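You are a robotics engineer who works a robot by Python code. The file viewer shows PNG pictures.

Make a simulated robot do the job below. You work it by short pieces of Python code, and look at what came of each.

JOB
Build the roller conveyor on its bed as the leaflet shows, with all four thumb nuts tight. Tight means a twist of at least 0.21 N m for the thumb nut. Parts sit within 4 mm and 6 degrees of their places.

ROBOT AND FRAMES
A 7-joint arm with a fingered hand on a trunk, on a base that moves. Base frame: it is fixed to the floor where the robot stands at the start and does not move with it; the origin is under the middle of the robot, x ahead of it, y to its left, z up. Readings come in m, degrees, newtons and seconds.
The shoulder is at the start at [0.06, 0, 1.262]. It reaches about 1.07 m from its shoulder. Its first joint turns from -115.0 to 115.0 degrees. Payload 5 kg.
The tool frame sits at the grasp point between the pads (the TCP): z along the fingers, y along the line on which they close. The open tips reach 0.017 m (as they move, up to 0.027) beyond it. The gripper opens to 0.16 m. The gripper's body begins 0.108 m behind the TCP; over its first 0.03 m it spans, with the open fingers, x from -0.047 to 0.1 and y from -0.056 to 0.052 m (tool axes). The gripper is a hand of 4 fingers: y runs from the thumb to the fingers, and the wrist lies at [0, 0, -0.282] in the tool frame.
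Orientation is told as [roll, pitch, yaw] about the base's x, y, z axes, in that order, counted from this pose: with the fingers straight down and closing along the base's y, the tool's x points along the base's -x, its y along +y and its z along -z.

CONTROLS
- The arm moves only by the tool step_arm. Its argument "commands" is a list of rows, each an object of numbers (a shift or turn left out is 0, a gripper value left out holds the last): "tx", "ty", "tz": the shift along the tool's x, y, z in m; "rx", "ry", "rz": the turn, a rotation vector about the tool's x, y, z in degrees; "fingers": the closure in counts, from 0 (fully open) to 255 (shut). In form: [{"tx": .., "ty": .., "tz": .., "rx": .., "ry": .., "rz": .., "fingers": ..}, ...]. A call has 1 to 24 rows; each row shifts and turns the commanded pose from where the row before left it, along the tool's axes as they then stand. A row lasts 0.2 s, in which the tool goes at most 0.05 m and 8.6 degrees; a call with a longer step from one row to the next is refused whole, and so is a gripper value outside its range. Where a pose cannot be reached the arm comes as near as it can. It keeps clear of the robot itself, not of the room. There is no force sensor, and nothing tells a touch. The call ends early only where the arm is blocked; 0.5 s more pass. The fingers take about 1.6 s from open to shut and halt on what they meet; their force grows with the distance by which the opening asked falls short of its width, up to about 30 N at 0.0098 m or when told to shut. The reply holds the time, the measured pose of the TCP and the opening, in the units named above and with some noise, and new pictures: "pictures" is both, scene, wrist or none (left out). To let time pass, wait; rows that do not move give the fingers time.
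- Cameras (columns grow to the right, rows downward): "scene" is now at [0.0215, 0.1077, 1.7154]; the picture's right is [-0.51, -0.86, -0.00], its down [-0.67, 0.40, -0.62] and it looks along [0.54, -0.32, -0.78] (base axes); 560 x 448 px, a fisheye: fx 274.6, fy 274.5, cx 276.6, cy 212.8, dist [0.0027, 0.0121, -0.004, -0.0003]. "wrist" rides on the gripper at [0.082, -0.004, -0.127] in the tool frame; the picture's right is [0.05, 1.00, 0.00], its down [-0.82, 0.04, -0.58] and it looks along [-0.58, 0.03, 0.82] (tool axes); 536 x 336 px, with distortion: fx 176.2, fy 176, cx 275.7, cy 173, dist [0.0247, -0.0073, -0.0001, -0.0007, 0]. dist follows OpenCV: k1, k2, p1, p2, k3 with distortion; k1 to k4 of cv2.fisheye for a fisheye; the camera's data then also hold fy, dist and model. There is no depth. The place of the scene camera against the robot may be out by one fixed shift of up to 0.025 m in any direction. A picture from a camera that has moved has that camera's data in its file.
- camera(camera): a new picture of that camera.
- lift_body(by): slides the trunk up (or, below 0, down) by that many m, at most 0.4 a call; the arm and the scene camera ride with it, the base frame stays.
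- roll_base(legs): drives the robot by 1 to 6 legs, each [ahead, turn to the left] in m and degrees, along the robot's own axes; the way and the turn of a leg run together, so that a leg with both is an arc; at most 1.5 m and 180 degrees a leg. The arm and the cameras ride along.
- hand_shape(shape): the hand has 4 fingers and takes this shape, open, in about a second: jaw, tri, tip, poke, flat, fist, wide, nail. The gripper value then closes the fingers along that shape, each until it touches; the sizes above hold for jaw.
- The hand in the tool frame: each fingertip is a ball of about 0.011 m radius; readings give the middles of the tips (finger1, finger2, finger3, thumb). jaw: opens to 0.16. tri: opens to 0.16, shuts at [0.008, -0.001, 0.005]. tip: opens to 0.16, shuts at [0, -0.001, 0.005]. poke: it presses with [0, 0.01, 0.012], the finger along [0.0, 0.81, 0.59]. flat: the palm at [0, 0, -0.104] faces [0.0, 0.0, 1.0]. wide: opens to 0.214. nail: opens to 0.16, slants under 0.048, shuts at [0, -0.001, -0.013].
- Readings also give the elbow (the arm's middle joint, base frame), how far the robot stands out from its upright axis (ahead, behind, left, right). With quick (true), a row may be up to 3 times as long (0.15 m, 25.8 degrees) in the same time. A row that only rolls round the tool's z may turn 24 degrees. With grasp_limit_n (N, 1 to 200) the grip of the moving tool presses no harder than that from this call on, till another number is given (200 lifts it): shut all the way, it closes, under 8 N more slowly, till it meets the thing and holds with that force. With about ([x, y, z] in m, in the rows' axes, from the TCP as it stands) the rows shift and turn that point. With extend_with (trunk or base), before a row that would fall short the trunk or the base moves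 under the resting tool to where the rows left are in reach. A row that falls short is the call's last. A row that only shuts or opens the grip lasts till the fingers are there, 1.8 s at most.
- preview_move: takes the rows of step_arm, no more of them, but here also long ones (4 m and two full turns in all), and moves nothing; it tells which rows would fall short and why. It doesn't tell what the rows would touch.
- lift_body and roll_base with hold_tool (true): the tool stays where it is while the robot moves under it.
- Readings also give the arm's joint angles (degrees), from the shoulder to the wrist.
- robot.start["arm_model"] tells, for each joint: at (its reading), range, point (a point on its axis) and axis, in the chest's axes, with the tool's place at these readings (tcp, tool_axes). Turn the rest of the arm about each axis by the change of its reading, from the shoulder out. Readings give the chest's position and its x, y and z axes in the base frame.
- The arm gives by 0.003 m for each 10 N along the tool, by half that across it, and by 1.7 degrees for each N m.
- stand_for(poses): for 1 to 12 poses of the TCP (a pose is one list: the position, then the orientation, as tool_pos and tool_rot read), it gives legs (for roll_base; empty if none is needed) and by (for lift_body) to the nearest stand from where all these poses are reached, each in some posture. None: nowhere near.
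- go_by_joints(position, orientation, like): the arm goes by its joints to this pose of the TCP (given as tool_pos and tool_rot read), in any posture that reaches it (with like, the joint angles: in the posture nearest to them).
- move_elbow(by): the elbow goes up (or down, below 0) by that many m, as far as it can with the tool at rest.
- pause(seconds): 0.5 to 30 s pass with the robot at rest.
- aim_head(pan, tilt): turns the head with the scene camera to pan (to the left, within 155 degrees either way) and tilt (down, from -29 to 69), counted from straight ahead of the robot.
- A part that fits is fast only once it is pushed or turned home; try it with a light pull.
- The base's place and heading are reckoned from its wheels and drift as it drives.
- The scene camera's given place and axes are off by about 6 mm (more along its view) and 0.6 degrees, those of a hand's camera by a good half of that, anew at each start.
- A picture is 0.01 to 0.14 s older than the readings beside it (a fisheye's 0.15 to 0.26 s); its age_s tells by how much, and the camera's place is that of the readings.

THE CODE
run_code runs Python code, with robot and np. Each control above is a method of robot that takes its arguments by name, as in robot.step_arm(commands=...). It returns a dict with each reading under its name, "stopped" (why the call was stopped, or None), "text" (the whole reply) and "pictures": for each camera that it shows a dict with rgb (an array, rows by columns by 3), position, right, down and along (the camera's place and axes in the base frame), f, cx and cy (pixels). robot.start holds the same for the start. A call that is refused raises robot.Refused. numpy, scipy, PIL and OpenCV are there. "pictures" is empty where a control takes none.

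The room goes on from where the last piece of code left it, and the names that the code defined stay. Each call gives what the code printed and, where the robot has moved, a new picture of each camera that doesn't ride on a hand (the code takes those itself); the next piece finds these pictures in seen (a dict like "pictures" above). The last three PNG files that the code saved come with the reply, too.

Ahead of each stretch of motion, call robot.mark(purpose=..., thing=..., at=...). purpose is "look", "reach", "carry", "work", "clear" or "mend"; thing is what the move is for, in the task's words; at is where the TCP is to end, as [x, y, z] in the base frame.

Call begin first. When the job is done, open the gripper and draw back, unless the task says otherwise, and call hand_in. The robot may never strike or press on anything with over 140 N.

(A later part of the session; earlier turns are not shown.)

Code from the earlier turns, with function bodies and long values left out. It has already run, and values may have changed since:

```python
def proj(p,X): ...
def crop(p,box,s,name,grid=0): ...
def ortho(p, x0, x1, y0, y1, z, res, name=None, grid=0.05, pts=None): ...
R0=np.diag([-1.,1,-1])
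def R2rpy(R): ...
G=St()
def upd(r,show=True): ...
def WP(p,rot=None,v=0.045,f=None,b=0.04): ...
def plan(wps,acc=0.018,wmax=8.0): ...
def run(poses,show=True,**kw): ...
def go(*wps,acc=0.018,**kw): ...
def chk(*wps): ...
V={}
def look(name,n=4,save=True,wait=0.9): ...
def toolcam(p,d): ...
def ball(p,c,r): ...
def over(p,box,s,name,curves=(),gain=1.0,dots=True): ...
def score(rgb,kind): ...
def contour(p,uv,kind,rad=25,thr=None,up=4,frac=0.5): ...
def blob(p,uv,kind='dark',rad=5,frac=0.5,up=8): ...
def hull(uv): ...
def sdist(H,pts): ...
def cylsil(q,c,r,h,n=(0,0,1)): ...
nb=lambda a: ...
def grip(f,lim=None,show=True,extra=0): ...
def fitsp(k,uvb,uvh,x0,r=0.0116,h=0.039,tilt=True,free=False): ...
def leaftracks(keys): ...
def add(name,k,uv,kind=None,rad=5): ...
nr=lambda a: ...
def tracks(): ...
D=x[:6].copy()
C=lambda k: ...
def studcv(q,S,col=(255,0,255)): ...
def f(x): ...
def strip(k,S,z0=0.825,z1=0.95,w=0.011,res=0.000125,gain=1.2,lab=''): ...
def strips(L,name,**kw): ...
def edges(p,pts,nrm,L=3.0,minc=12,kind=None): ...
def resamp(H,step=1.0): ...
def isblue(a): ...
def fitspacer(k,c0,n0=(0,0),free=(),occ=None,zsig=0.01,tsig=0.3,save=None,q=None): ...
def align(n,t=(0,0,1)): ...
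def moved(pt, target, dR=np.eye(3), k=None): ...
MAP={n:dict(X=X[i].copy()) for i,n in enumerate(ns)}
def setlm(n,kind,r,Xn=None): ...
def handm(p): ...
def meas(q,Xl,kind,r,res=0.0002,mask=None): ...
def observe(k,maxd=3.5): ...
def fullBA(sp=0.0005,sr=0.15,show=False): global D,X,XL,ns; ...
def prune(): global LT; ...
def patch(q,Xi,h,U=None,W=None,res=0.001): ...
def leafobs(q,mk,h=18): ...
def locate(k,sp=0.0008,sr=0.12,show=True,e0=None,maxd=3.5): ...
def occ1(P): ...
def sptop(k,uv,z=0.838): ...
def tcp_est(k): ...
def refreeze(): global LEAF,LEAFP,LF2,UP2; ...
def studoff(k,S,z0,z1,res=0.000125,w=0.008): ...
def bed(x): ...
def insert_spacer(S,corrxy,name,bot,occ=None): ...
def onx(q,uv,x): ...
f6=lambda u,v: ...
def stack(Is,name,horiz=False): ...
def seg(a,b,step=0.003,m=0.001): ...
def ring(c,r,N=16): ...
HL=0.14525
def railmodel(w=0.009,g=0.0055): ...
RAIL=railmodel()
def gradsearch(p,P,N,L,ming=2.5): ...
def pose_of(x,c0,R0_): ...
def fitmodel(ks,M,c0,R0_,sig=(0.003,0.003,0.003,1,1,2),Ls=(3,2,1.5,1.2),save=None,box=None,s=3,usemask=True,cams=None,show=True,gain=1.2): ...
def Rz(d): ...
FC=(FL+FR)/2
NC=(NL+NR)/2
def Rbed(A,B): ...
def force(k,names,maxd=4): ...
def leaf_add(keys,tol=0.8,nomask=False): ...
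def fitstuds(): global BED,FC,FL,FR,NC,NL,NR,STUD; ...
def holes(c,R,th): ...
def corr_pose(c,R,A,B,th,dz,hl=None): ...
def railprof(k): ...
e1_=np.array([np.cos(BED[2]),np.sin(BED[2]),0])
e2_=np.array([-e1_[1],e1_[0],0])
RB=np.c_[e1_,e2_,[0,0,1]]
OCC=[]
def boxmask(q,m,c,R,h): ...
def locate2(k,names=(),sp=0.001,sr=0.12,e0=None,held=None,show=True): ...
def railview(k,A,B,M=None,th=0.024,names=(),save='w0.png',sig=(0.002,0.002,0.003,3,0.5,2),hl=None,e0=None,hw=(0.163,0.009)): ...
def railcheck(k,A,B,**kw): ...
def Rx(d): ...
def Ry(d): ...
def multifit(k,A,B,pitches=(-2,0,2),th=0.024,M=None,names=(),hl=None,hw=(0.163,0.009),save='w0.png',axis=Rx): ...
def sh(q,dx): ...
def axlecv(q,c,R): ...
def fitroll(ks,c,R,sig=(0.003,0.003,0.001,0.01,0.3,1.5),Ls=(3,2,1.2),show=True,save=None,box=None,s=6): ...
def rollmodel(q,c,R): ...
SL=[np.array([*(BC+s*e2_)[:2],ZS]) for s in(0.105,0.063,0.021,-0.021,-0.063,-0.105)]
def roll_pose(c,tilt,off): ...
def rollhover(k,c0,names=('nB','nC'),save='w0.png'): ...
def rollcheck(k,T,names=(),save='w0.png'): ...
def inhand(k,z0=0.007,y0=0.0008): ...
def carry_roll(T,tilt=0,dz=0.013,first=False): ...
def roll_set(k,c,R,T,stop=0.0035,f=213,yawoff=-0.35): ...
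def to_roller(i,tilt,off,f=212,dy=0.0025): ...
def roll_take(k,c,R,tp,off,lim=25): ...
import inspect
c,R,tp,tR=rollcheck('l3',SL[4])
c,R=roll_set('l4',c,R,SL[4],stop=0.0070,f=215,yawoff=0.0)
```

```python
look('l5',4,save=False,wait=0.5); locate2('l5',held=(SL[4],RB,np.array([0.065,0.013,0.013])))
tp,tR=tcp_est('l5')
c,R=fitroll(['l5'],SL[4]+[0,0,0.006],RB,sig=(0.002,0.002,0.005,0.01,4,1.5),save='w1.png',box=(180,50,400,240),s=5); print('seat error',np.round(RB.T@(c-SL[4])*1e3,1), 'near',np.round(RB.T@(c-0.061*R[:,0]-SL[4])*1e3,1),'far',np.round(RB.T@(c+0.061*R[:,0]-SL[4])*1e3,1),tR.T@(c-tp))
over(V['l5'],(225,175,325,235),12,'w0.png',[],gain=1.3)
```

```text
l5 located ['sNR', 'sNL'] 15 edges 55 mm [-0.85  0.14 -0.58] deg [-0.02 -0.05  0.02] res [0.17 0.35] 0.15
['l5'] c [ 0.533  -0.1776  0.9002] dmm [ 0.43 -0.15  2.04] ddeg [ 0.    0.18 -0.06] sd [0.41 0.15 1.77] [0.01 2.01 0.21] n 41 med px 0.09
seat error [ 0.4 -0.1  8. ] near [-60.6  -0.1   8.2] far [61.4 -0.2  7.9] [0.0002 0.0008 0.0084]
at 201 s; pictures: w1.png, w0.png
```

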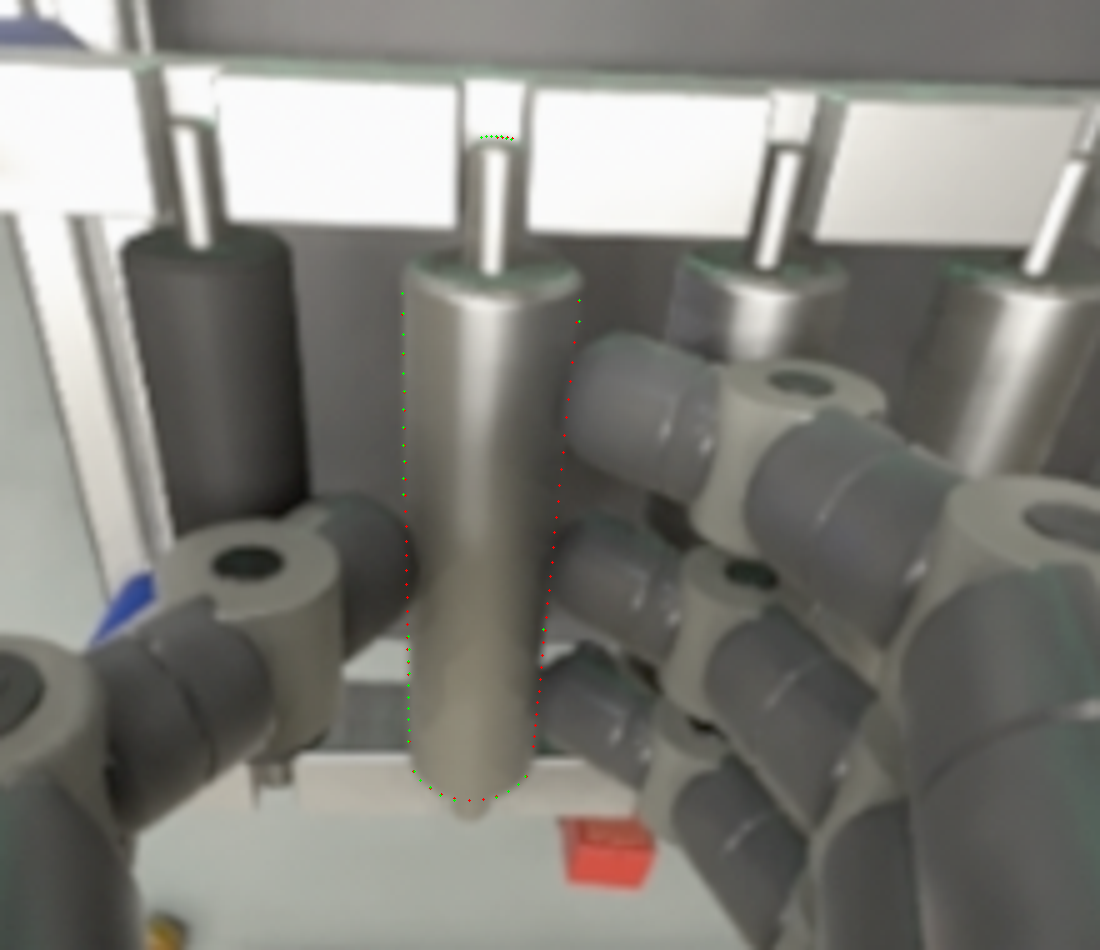

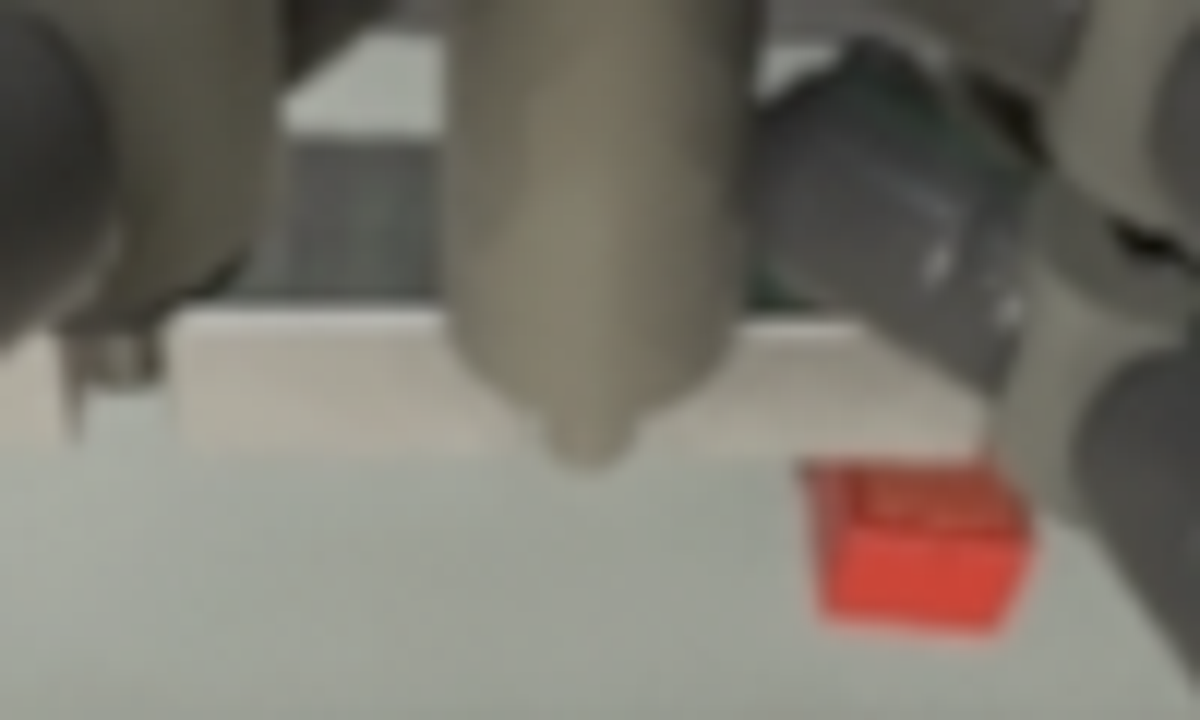

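```python
robot.mark(purpose='clear',thing='steel roller',at=(G.p+[0,0,0.002]).tolist())
run([(G.p+[0,0,0.0018],G.R,208),(G.p+[0,0,0.0018],G.R,208)])
look('l6',4,save=False,wait=0.6); locate2('l6',held=(SL[4],RB,np.array([0.065,0.013,0.013])))
tp,tR=tcp_est('l6')
c,R=fitroll(['l6'],SL[4]+[0,0,0.002],RB,sig=(0.002,0.002,0.005,0.01,4,1.5),save='w1.png',box=(180,50,400,240),s=5); print('seat error',np.round(RB.T@(c-SL[4])*1e3,1), 'near',np.round(RB.T@(c-0.061*R[:,0]-SL[4])*1e3,1),'far',np.round(RB.T@(c+0.061*R[:,0]-SL[4])*1e3,1),tR.T@(c-tp))
```

```text
t 201.5 pos [0.5342, -0.1798, 0.91] rot [0.9, -0.1, -3.4] open 0.0293 stop None
  q [41.3, 37.4, 24.4, 129.0, -47.1, 24.5, -75.4] base [0.0943, -0.0506, -0.1] chest [0.0936, -0.0534, 1.2618]
  tips [[0.0301, 0.023, 0.0047], [-0.0002, 0.0235, 0.0053], [-0.0301, 0.0232, 0.0064], [-0.0007, -0.0222, 0.003]]
  rows 2 meas-cmd mm [ 1.  -2.7  0.3] deg [-0.11 -0.1  -0.02]
l6 located ['sNR', 'sNL'] 15 edges 55 mm [-0.57  0.81 -0.26] deg [ 0.03 -0.02  0.07] res [0.1  0.17] 0.15
['l6'] c [ 0.5328 -0.1775  0.8919] dmm [ 0.24 -0.02 -2.32] ddeg [ 0.    1.   -0.06] sd [0.34 0.13 1.47] [0.01 1.72 0.22] n 47 med px 0.07
seat error [ 0.2 -0.  -0.3] near [-60.7   0.1   0.7] far [61.2 -0.1 -1.4] [0.0005 0.0009 0.0184]
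at 202 s; pictures: scene, w1.png
```

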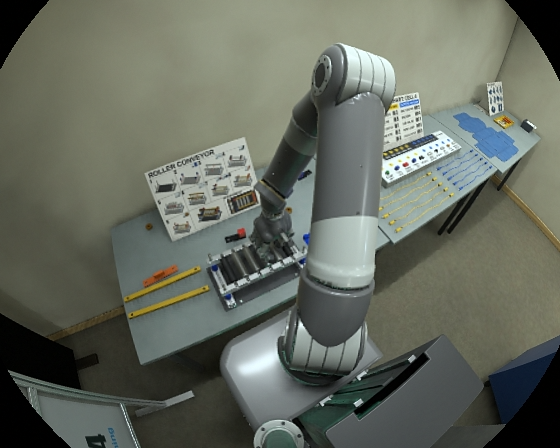

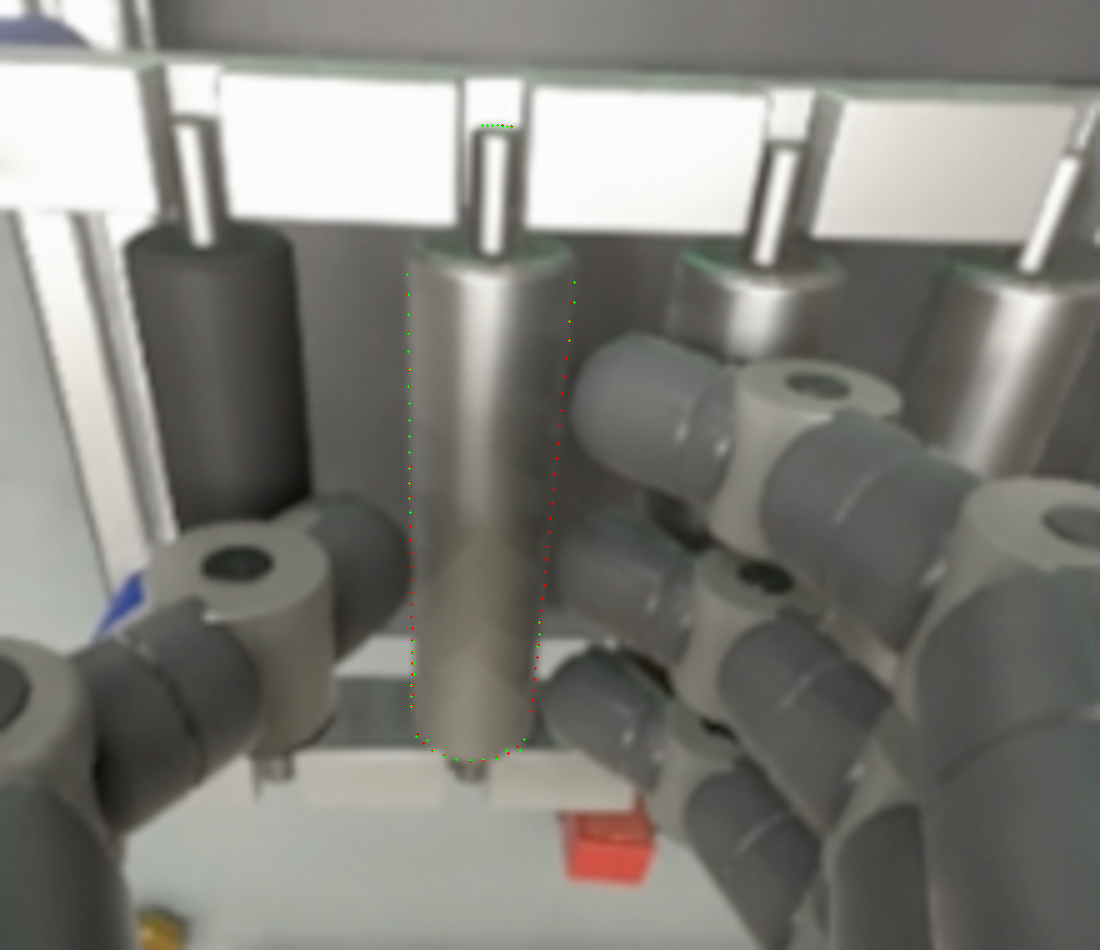

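```python
OCC.append((SL[4].copy(),RB.copy(),np.array([0.05,0.013,0.013])))
OCC[:]=OCC[:-2]+OCC[-1:]
crop(V['l6'],(0,0,536,336),2,'w0.png')
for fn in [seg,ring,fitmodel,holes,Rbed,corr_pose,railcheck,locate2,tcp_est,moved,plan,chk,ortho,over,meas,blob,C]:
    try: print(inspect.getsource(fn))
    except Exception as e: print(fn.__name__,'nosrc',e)
print(RAIL.shape, MAP.keys())
for n in MAP: print(n,MAP[n])
```

```text
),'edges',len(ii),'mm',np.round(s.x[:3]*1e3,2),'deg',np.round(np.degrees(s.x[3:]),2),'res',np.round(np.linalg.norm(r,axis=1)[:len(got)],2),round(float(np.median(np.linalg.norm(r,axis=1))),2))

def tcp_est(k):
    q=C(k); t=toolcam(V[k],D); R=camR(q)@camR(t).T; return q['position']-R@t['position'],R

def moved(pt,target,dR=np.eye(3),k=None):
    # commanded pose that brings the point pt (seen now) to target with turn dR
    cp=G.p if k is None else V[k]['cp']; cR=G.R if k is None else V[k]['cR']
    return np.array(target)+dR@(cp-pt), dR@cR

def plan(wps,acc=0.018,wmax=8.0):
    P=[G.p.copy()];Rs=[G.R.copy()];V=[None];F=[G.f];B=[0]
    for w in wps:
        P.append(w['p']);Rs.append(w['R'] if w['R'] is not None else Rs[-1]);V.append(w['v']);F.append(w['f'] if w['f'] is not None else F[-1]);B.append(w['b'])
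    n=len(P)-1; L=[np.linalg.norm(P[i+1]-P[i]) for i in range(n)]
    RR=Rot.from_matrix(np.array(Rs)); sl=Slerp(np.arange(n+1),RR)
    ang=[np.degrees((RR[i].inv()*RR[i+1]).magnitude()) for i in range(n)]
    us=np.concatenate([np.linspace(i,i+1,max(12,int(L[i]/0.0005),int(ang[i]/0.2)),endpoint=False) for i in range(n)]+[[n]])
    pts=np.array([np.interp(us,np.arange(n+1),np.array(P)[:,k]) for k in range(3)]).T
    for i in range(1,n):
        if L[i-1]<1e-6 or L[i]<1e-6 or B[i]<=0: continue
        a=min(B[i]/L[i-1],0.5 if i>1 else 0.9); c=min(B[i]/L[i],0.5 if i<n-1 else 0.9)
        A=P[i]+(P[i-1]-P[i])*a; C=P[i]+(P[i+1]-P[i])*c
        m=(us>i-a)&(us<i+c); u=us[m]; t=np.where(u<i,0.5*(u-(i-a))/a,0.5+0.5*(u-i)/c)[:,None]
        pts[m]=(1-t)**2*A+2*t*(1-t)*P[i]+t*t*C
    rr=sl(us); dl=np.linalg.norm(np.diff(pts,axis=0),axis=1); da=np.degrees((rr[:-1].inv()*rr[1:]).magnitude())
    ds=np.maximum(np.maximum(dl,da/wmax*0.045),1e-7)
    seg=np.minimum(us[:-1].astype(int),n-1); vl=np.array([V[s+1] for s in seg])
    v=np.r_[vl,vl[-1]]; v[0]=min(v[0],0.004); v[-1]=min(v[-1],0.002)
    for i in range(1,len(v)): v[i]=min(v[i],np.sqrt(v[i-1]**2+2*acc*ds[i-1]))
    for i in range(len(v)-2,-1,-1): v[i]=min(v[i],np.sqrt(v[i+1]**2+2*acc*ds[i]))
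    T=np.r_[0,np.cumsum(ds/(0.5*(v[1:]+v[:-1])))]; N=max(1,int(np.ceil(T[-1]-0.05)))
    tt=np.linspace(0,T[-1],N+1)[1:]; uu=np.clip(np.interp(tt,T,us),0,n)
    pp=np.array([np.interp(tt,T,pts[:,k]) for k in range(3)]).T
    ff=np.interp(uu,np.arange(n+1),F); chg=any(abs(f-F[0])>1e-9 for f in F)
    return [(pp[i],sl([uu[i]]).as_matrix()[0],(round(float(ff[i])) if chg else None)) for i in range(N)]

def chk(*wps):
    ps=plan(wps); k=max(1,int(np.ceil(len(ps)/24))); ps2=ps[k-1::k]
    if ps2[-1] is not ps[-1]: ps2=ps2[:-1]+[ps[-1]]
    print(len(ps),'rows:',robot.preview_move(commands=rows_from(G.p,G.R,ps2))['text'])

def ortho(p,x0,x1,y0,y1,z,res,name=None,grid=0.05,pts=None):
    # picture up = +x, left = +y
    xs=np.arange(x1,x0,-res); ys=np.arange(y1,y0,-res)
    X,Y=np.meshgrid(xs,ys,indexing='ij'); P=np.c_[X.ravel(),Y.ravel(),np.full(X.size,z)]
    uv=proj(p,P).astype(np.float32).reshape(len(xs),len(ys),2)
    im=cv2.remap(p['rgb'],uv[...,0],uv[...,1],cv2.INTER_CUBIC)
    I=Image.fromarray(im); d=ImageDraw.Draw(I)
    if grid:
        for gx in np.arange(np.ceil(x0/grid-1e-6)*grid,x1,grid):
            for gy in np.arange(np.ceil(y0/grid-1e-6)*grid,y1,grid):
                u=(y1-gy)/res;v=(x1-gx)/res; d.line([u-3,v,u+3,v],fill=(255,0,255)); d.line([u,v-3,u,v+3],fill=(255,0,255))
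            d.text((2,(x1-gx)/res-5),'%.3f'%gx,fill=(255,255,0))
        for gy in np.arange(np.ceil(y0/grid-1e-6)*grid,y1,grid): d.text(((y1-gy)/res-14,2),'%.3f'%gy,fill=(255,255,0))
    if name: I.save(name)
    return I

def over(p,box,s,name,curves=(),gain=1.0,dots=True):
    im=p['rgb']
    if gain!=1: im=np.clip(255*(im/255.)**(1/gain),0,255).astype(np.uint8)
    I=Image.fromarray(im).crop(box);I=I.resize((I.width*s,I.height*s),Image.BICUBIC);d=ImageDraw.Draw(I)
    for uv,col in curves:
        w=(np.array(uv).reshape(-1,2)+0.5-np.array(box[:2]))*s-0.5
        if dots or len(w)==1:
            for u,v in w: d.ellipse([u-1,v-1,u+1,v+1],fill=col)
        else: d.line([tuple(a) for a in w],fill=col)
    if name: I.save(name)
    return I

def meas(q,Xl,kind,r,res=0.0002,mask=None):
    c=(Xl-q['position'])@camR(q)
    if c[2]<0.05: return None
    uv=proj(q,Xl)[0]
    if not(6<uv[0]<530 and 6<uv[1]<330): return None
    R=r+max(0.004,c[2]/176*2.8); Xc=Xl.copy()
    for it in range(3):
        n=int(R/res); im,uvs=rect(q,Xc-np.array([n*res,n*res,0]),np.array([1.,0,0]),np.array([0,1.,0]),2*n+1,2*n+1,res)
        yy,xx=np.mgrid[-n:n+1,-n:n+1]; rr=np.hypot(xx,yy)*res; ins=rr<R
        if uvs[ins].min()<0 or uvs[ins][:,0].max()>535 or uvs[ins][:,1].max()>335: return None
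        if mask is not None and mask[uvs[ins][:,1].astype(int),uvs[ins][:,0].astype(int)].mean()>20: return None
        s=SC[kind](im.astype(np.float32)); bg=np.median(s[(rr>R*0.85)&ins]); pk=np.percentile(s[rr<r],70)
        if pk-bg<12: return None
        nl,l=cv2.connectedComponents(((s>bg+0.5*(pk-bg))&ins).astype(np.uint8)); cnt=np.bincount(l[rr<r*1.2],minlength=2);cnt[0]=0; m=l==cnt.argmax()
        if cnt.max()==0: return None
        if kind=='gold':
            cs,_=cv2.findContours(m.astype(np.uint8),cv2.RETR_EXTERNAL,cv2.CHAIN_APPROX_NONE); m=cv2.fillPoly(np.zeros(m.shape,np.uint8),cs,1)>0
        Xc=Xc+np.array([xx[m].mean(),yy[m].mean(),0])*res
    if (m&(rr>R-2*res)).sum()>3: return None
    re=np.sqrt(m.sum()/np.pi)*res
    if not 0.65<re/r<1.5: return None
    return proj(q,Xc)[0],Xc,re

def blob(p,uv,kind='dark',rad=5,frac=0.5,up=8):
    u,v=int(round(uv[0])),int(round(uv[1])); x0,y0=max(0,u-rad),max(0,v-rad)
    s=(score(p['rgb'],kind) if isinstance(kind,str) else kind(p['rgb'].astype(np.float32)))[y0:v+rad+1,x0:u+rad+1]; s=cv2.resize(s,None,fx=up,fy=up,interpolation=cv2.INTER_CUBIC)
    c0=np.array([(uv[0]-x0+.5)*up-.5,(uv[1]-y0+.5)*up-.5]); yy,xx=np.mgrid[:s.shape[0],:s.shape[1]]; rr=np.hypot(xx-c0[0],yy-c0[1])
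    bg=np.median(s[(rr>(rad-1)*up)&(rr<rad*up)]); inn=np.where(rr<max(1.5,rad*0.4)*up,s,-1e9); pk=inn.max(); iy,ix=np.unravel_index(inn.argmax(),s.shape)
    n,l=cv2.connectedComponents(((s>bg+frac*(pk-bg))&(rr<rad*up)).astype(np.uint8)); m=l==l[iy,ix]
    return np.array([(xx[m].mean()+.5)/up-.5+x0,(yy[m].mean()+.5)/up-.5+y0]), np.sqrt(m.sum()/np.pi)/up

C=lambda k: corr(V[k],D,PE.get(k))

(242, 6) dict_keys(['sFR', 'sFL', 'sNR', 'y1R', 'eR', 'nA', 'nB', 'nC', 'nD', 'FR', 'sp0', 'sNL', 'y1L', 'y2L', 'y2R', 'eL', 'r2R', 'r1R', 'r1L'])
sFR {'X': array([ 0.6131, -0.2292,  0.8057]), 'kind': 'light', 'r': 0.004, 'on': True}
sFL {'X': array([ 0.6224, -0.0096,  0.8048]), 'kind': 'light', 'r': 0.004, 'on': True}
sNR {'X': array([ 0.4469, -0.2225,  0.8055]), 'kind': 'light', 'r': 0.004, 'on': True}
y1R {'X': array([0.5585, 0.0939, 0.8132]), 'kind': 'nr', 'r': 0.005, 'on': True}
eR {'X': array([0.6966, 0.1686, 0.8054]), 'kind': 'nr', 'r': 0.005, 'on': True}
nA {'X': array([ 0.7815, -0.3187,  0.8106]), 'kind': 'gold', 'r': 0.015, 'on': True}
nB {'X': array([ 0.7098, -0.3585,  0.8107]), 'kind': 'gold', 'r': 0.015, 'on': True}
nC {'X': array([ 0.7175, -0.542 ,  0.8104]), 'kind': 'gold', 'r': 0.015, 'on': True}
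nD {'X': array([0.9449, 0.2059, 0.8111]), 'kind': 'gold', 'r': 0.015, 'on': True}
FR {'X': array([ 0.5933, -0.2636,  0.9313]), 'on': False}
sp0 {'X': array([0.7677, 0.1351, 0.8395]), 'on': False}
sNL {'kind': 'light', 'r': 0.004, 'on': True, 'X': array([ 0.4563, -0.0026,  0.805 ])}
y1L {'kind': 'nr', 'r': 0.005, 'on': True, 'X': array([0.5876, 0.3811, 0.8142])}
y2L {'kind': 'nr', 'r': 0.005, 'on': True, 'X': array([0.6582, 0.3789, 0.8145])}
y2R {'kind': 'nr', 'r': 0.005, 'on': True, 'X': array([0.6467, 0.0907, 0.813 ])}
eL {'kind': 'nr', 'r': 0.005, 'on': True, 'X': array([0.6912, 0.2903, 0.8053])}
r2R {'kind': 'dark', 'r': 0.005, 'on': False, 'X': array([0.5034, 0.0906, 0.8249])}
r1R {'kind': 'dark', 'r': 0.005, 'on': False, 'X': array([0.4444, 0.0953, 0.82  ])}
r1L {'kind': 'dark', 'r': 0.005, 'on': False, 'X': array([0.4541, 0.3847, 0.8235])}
at 202 s; pictures: w0.png
```

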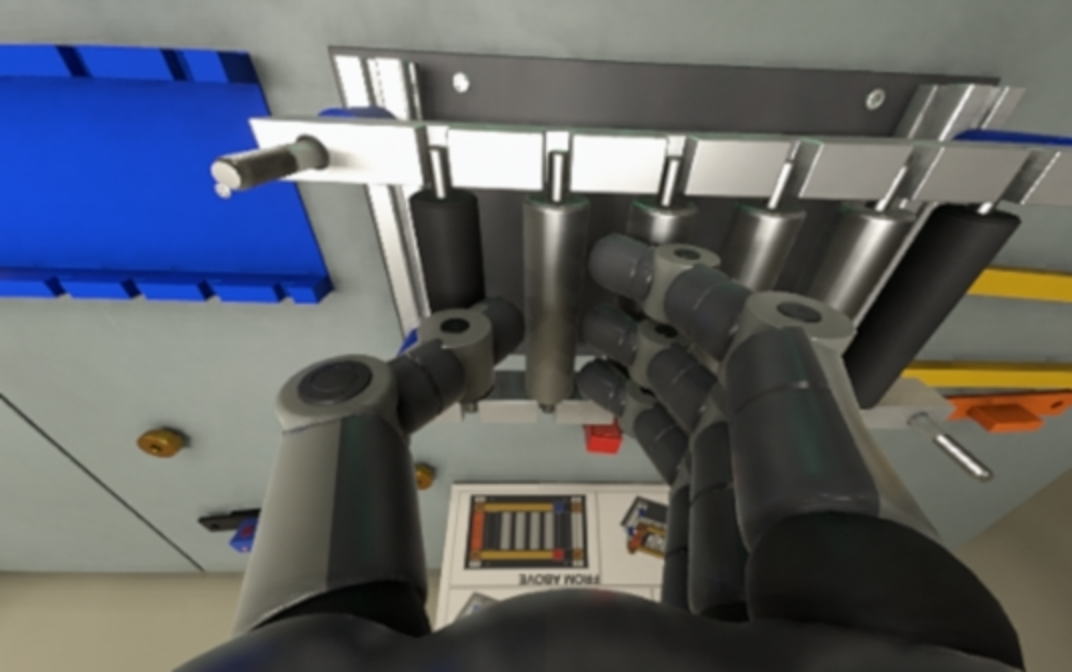

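```python
def bar_geo(R_,L_):
    a,b=MAP[R_]['X'],MAP[L_]['X']; d=(b-a); d[2]=0; d/=np.linalg.norm(d); return (a+b)/2,d
b1,d1=bar_geo('y1R','y1L'); b2,d2=bar_geo('y2R','y2L')
print(b1,d1,b2,d2,FC,NC,e1_,e2_)
up=G.p+[0,0,0.07]
y2=np.degrees(np.arctan2(d2[1],d2[0])); y1=np.degrees(np.arctan2(d1[1],d1[0])); print(y1,y2)
p2=np.r_[(b2-0.055*d2)[:2],0.8165]
for Cc in (FC,NC):
    pl=np.r_[Cc[:2],0.92]-0.055*RB[:,1]
    chk(WP(up),WP([p2[0],p2[1],0.98],[0,0,y2]),WP(p2),WP([p2[0],p2[1],0.99]),WP([pl[0],pl[1],0.99],[0,0,87.6]),WP(pl))
    print(robot.stand_for(poses=[list(pl)+[0,0,87.6]])['text'])
```

```text
[0.5731 0.2375 0.8137] [0.1011 0.9949 0.    ] [0.6524 0.2348 0.8137] [0.0398 0.9992 0.    ] [ 0.5956 -0.1183  0.9362] [ 0.4736 -0.1131  0.9362] [ 0.9991 -0.0419  0.    ] [0.0419 0.9991 0.    ]
84.20033511980633 87.72093340441361
31 rows: every row is in reach
fingertips at the last pose, as now bent (base frame): [[0.57, -0.204, 0.915], [0.57, -0.174, 0.915], [0.571, -0.144, 0.914], [0.618, -0.176, 0.917]]
legs: []
by: 0.0
31 rows: every row is in reach
fingertips at the last pose, as now bent (base frame): [[0.448, -0.199, 0.915], [0.448, -0.169, 0.915], [0.449, -0.139, 0.914], [0.496, -0.171, 0.917]]
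legs: []
by: 0.0
at 202 s; pictures: scene
```

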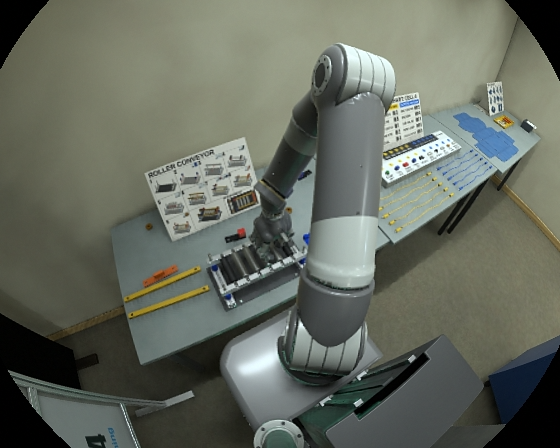

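```python
tc=toolcam(V['l6'],D)
for x in (0.085,0.09,0.095,0.10,-0.195,-0.2,-0.205):
    print(x,proj(tc,np.array([[x,0,0.003],[x,0,0.015],[x,0,0.025]])).round(1).tolist())
print(tc['position'])
```

```text
0.085 [[281.7, 40.1], [281.1, 40.6], [280.7, 41.0]]
0.09 [[282.3, 28.8], [281.7, 30.4], [281.2, 31.5]]
0.095 [[283.0, 16.8], [282.3, 19.5], [281.8, 21.4]]
0.1 [[283.7, 4.0], [282.9, 8.0], [282.3, 10.8]]
-0.195 [[268.2, 274.0], [268.4, 265.8], [268.6, 259.4]]
-0.2 [[268.1, 275.6], [268.3, 267.4], [268.5, 261.1]]
-0.205 [[268.0, 277.2], [268.2, 269.0], [268.4, 262.7]]
[ 0.0819 -0.0036 -0.1254]
at 202 s; pictures: none, as the robot has not moved
```

```python
OFFB=0.053
pg=np.r_[(b2-OFFB*d2)[:2],0.8165]
robot.mark(purpose='clear',thing='steel roller',at=(G.p+[0,0,0.07]).tolist())
robot.mark(purpose='reach',thing='yellow bar',at=pg.tolist())
W=[WP(G.p+[0,0,0.025],v=0.02,b=0.01),WP(G.p+[0.003,0.01,0.08],b=0.03),WP([pg[0],pg[1],0.99],[0,0,y2],f=212,b=0.05),WP(pg+[0,0,0.06],b=0.01),WP(pg+[0,0,0.03],v=0.02)]
chk(*W)
go(*W)
look('m1',4)
locate2('m1')
```

```text
20 rows: every row is in reach
fingertips at the last pose, as now bent (base frame): [[0.626, 0.15, 0.84], [0.626, 0.18, 0.84], [0.627, 0.21, 0.839], [0.674, 0.179, 0.842]]
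t 206.3 pos [0.6493, 0.1801, 0.8446] rot [0.2, 0.4, 87.6] open 0.0273 stop None
  q [3.4, 62.4, 37.6, 99.1, -69.6, 46.9, -123.6] base [0.0943, -0.0506, -0.1] chest [0.0939, -0.0533, 1.2623]
  tips [[0.0299, 0.0238, 0.006], [0.0001, 0.023, 0.0054], [-0.0301, 0.0232, 0.0064], [0.0002, -0.0265, 0.004]]
  rows 20 meas-cmd mm [-1.  -1.7 -1.9] deg [-0.39  0.22 -0.12]
m1 located ['y1R', 'eR', 'y2L', 'y2R', 'eL'] 0 edges 0 mm [ 0.2  -0.83 -1.25] deg [ 0.11 -0.05  0.  ] res [0.15 0.14 0.66 0.09 0.1 ] 0.14
at 206 s; pictures: scene, w_m1.png
```

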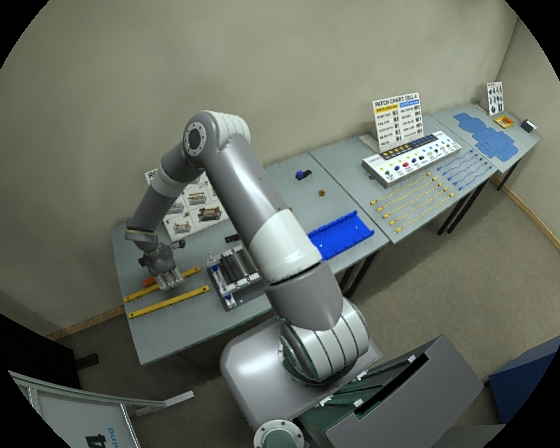

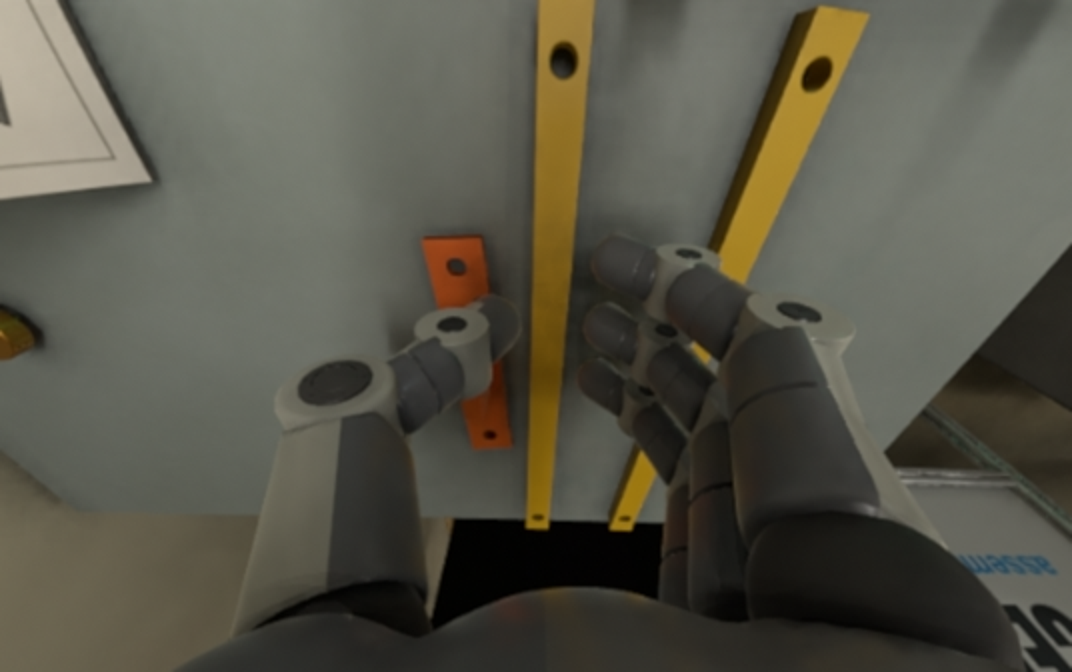

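```python
BW=0.009;BL=0.163
BAR=np.r_[seg([-BL,BW,0],[BL,BW,0],0.006),seg([-BL,-BW,0],[BL,-BW,0],0.006),seg([BL,-BW,0],[BL,BW,0]),seg([-BL,-BW,0],[-BL,BW,0]),ring([HL,0,0],0.005,24),ring([-HL,0,0],0.005,12)]
Rb=Rz(y2+180)
c,R=fitmodel('m1',BAR,np.r_[b2[:2],0.813],Rb,sig=(0.002,0.002,0.001,0.3,0.2,1),save='w0.png',box=(180,0,440,290),s=4)
tp,tR=tcp_est('m1'); print(tp,tR.T@(c-tp), holes(c,R,0))
cb1,Rb1=fitmodel('m1',np.r_[BAR[(BAR[:,1]>-0.008)],seg([-BL,-BW,0],[BL,-BW,0],0.006)],np.r_[b1[:2],0.813],Rz(y1+180),sig=(0.002,0.002,0.001,0.3,0.2,1))
print(holes(cb1,Rb1,0))
q=C('m1')
cv=[(proj(q,cb1+BAR[:,:3]@Rb1.T),(255,0,0)),(proj(q,cb1-[0,0,0.012]+BAR[:,:3]@Rb1.T),(0,255,0))]
over(V['m1'],(340,0,450,130),8,'w1.png',cv,gain=1.4)
ortho(q,0.62,0.73,0.14,0.32,0.805,0.0002,'w2.png',grid=0.01)
```

```text
['m1'] c [0.653  0.2358 0.8128] dmm [ 0.58  1.01 -0.19] ddeg [ 0.14 -0.   -0.19] sd [0.06 0.1  0.42] [0.17 0.2  0.03] n 150 med px 0.08
[0.6508 0.1819 0.8437] [-0.0541 -0.      0.0305] (array([0.6468, 0.0907, 0.8125]), array([0.6593, 0.3809, 0.8132]))
['m1'] c [0.5731 0.2382 0.8127] dmm [ 0.03  0.73 -0.28] ddeg [ 0.23 -0.04 -0.22] sd [0.29 0.12 0.45] [0.19 0.2  0.12] n 82 med px 0.08
(array([0.5579, 0.0938, 0.8121]), array([0.5883, 0.3827, 0.8133]))
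at 206 s; pictures: w0.png, w1.png, w2.png
```

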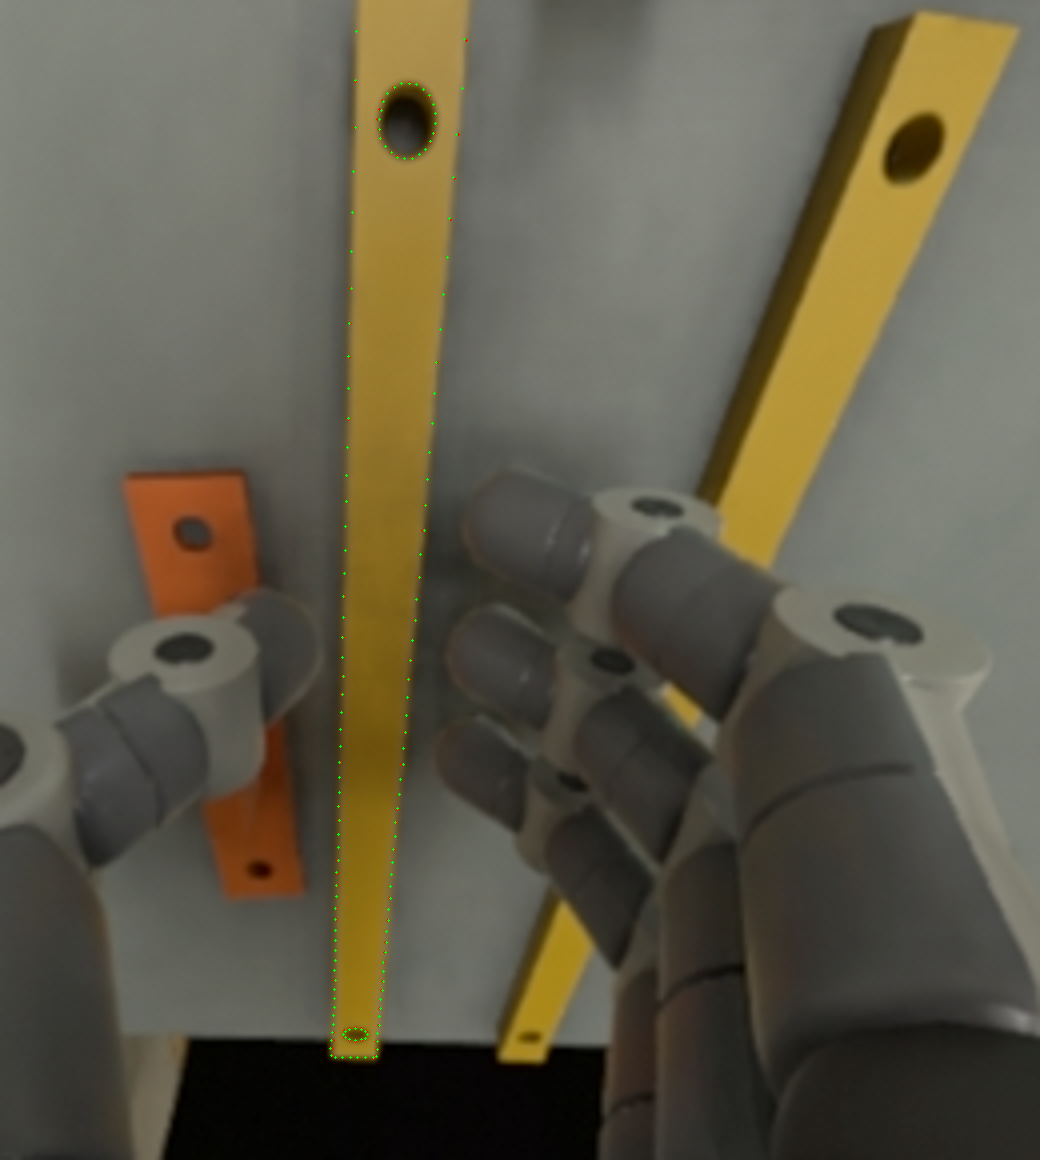

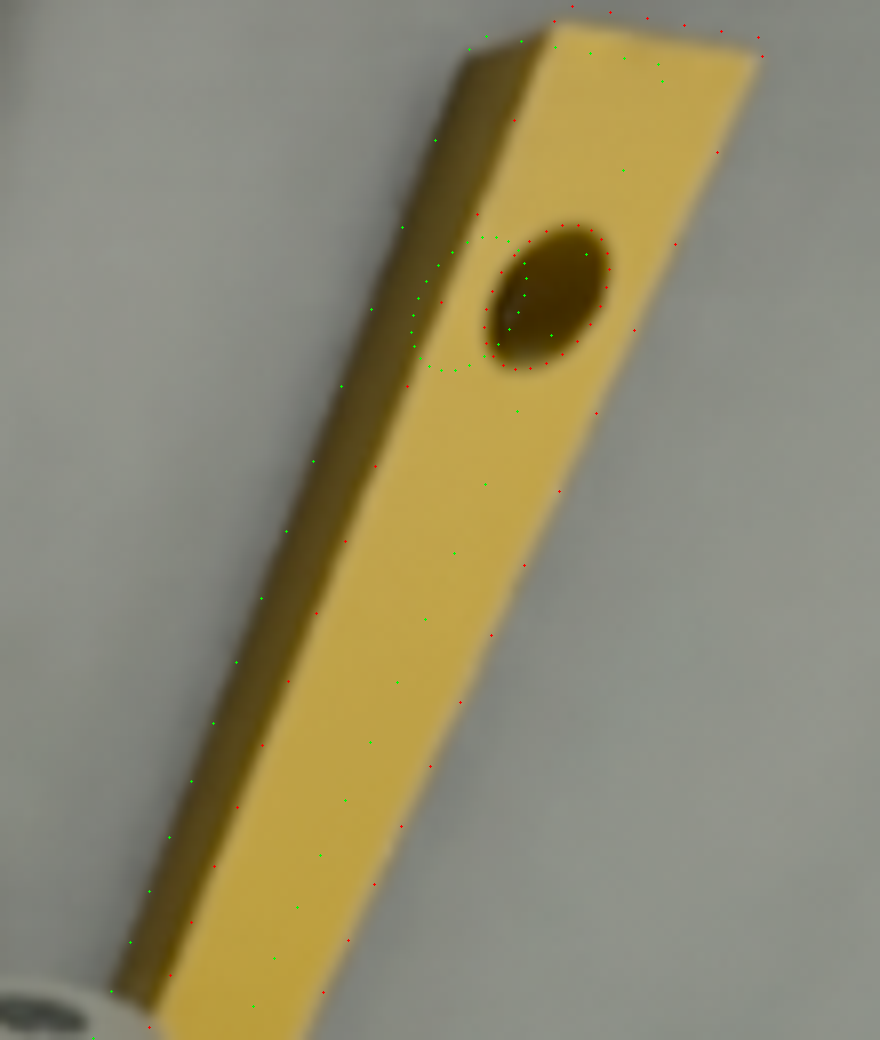

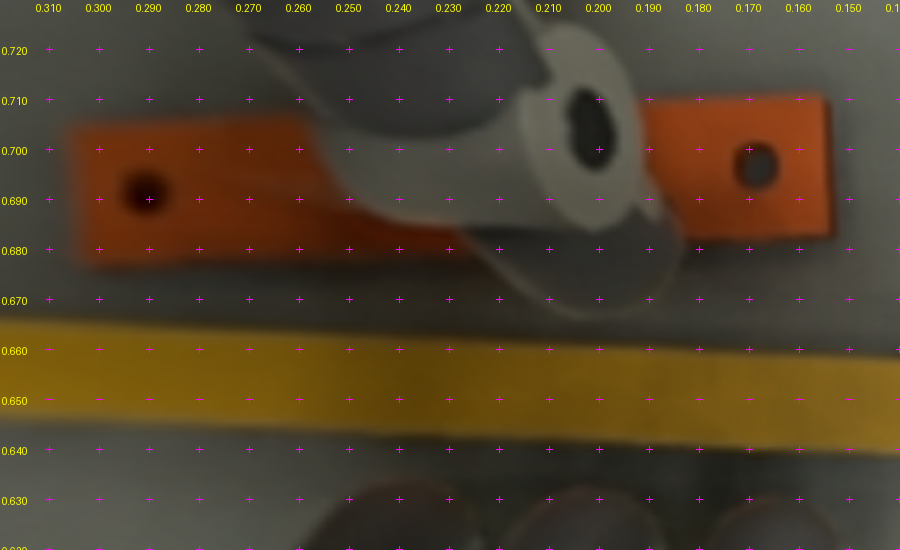

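```python
BL=0.1625
BAR=np.r_[seg([-BL,BW,0],[BL,BW,0],0.006),seg([-BL,-BW,0],[BL,-BW,0],0.006),seg([BL,-BW,0],[BL,BW,0]),seg([-BL,-BW,0],[-BL,BW,0]),ring([HL,0,0],0.005,24),ring([-HL,0,0],0.005,12)]
def yawof(R): return np.degrees(np.arctan2(R[1,0],R[0,0]))
def level_to(tR,yaw_x,tilt):
    # commanded rotation that makes the true tool x point along yaw_x, with this tilt
    Rt=Rz(yaw_x+180)@Rx(tilt)@R0; return Rt@tR.T@G.R, Rt
Rc,Rt=level_to(tR,yawof(R),3)
tgt=c+R@np.array([OFFB,0,0])+Rt[:,1]*0.0012; tgt[2]=0.8162
print(tgt,R2rpy(Rc))
pc=G.p+(tgt-tp)
go(WP([pc[0],pc[1],G.p[2]-0.012],Rc,f=218,v=0.012,b=0.004),WP(pc,v=0.008))
look('m2',3,save=False,wait=0.3); locate2('m2'); tp,tR=tcp_est('m2')
c,R=fitmodel('m2',BAR,c,R,sig=(0.002,0.002,0.001,0.3,0.2,1),save='w0.png',box=(180,0,440,290),s=4)
print(tp,tR.T@(c-tp))
```

```text
[0.6495 0.1829 0.8162] [ 2.8805 -0.3548 87.6193]
t 207.5 pos [0.6496, 0.1815, 0.8201] rot [2.8, -0.2, 87.6] open 0.0228 stop None
  q [4.0, 66.9, 38.2, 95.4, -69.3, 48.6, -127.0] base [0.0943, -0.0506, -0.1] chest [0.0935, -0.0534, 1.2618]
  tips [[0.0315, 0.0219, 0.0061], [0.0002, 0.0222, 0.007], [-0.0293, 0.0217, 0.0066], [0.0003, -0.0229, 0.0031]]
  rows 4 meas-cmd mm [ 0.5 -1.3  1.1] deg [-0.16 -0.07 -0.02]
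m2 located ['y1R', 'y2L', 'y2R', 'eL'] 0 edges 0 mm [0.64 0.09 0.25] deg [0.08 0.03 0.12] res [0.19 0.43 0.16 0.14] 0.17
['m2'] c [0.6528 0.2358 0.813 ] dmm [-0.18  0.01  0.17] ddeg [ 0.15 -0.01  0.03] sd [0.07 0.09 0.37] [0.15 0.2  0.03] n 138 med px 0.08
[0.6508 0.1821 0.8187] [-0.0537 -0.0001  0.0059]
at 207 s; pictures: scene, w0.png
```

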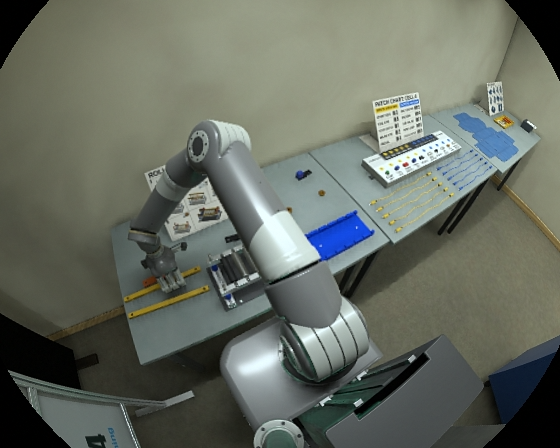

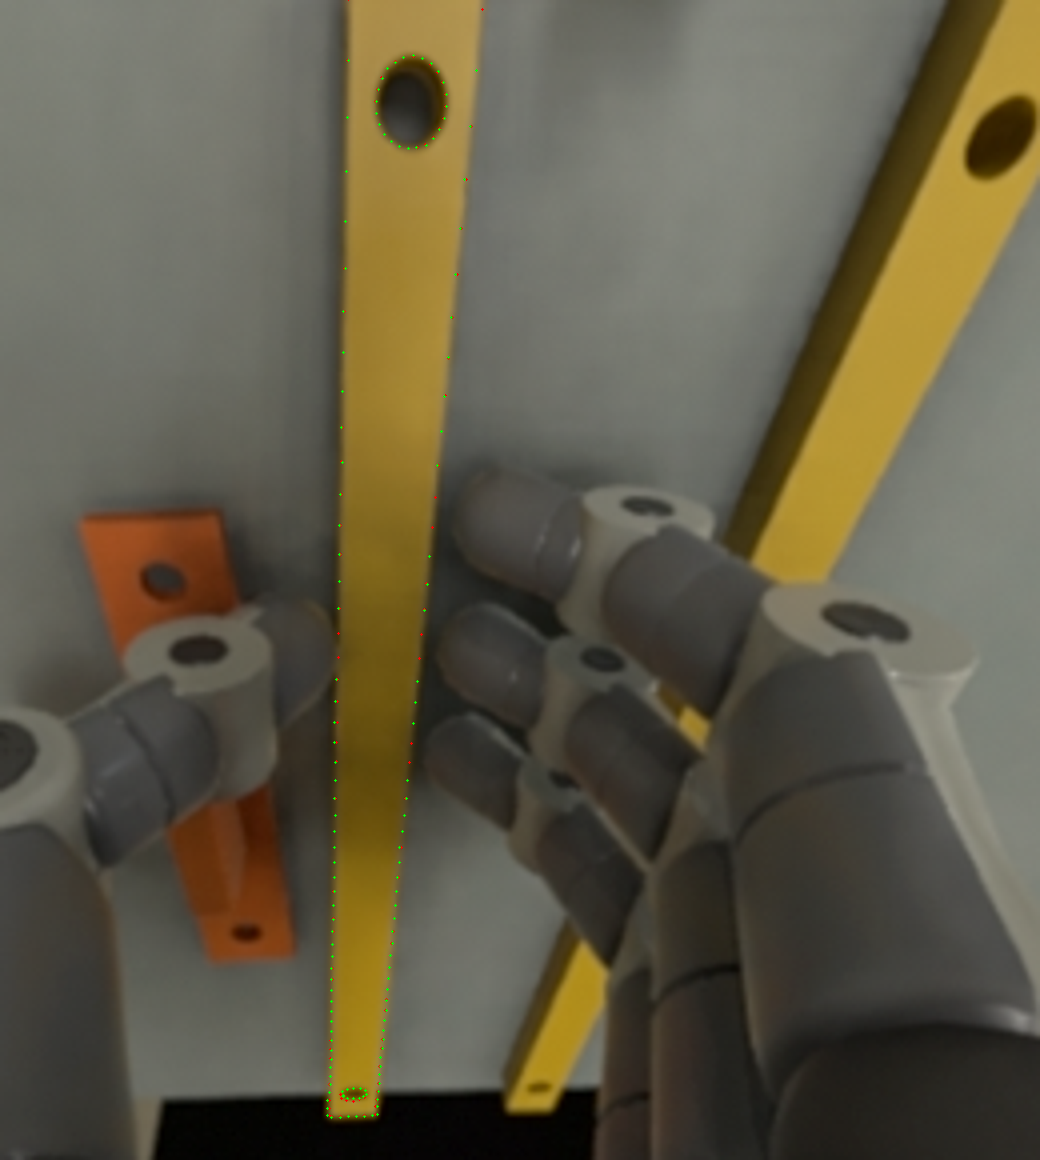

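```python
pc=G.p+[-0.0005,0,-0.0028]
run([(pc,G.R,222),(pc,G.R,222)])
look('m3',3,save=False,wait=0.3); locate2('m3'); tp,tR=tcp_est('m3')
c,R=fitmodel('m3',BAR,c,R,sig=(0.002,0.002,0.001,0.3,0.2,1))
print(tp,tR.T@(c-tp))
if (tR.T@(c-tp))[2]<0.0046:
    grip(255,20); upd(robot.pause(seconds=1.2))
    look('m4',3,save=False,wait=0.2); locate2('m4'); tp,tR=tcp_est('m4')
    c,R=fitmodel('m4',BAR,c,R,sig=(0.002,0.002,0.001,1,0.5,1),save='w0.png',box=(180,0,440,290),s=4)
    print(tp,tR.T@(c-tp))
```

```text
t 208.4 pos [0.65, 0.1815, 0.8199] rot [2.2, -0.1, 87.7] open 0.021 stop None
  q [3.9, 66.7, 38.0, 95.7, -69.5, 48.2, -126.4] base [0.0943, -0.0506, -0.1] chest [0.093, -0.0531, 1.2623]
  tips [[0.0298, 0.0212, 0.0061], [0.0003, 0.0206, 0.0059], [-0.0293, 0.0207, 0.0069], [0.0005, -0.0216, 0.0032]]
  rows 2 meas-cmd mm [ 1.4 -1.3  3.7] deg [-0.28 -0.67  0.08]
m3 located ['y1R', 'y2L', 'y2R', 'eL'] 0 edges 0 mm [ 0.99 -0.24  0.42] deg [-0.01  0.09  0.23] res [0.53 0.24 0.24 0.25] 0.24
['m3'] c [0.6527 0.2358 0.813 ] dmm [-0.17 -0.    0.01] ddeg [-0.01 -0.    0.02] sd [0.07 0.09 0.38] [0.15 0.2  0.03] n 133 med px 0.08
[0.6513 0.1822 0.8188] [-0.0536  0.0005  0.006 ]
at 208 s; pictures: scene
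```

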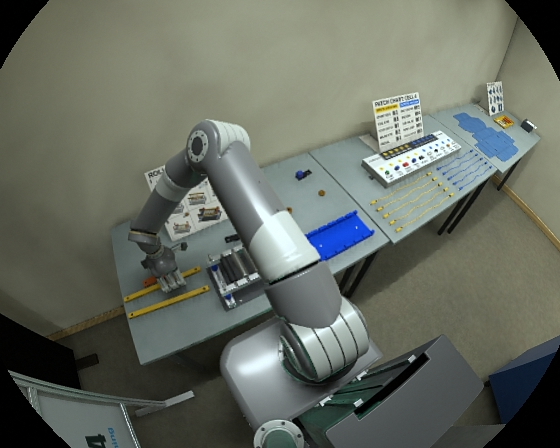

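```python
pc=G.p+[0.0003,0,0.0014]
run([(pc,G.R,226)],grasp_limit_n=22)
grip(255,22); upd(robot.pause(seconds=1.2))
look('m4',3,save=False,wait=0.2); locate2('m4'); tp,tR=tcp_est('m4')
c,R=fitmodel('m4',BAR,c,R,sig=(0.002,0.002,0.001,1,0.5,1),save='w0.png',box=(180,70,380,220),s=6,gain=1.6)
print(tp,tR.T@(c-tp),np.array(G.last['tool_pos'])-G.p)
```

```text
t 209.2 pos [0.6497, 0.1816, 0.8197] rot [2.4, -0.1, 87.6] open 0.0195 stop None
  q [4.0, 66.8, 38.0, 95.6, -69.4, 48.3, -126.7] base [0.0943, -0.0506, -0.1] chest [0.0931, -0.053, 1.2621]
  tips [[0.0301, 0.0197, 0.0061], [0.0003, 0.0206, 0.0059], [-0.0306, 0.0205, 0.0061], [-0.0007, -0.0199, 0.0035]]
  rows 1 meas-cmd mm [ 0.8 -1.2  2.1] deg [-0.27 -0.47 -0.02]
t 210.0 pos [0.651, 0.1821, 0.8189] rot [2.5, -0.2, 87.6] open 0.0172 stop None
  q [4.0, 66.8, 38.1, 95.5, -69.3, 48.4, -126.9] base [0.0943, -0.0506, -0.1] chest [0.0933, -0.0529, 1.2621]
  tips [[0.03, 0.0172, 0.006], [-0.0004, 0.0166, 0.006], [-0.0299, 0.017, 0.0054], [-0.0007, -0.0199, 0.0035]]
t 211.2 pos [0.6514, 0.1822, 0.8189] rot [2.5, -0.2, 87.6] open 0.0157 stop None
  q [3.9, 66.9, 38.0, 95.4, -69.3, 48.5, -126.9] base [0.0943, -0.0506, -0.1] chest [0.0933, -0.0529, 1.2622]
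  tips [[0.03, 0.0172, 0.006], [-0.0004, 0.0166, 0.006], [-0.0299, 0.017, 0.0054], [-0.0001, -0.0193, 0.0031]]
m4 located ['y1R', 'y2L', 'y2R', 'eL'] 0 edges 0 mm [ 1.13 -0.25  0.22] deg [ 0.11 -0.01  0.18] res [0.65 1.06 0.21 0.11] 0.43
['m4'] c [0.6534 0.2358 0.813 ] dmm [0.7  0.02 0.03] ddeg [-0.09 -0.03 -0.24] sd [0.07 0.1  0.42] [0.18 0.49 0.03] n 129 med px 0.09
[0.6517 0.1822 0.818 ] [-0.0536  0.0002  0.0052] [ 0.0025 -0.0006  0.0013]
at 211 s; pictures: scene, w0.png
```

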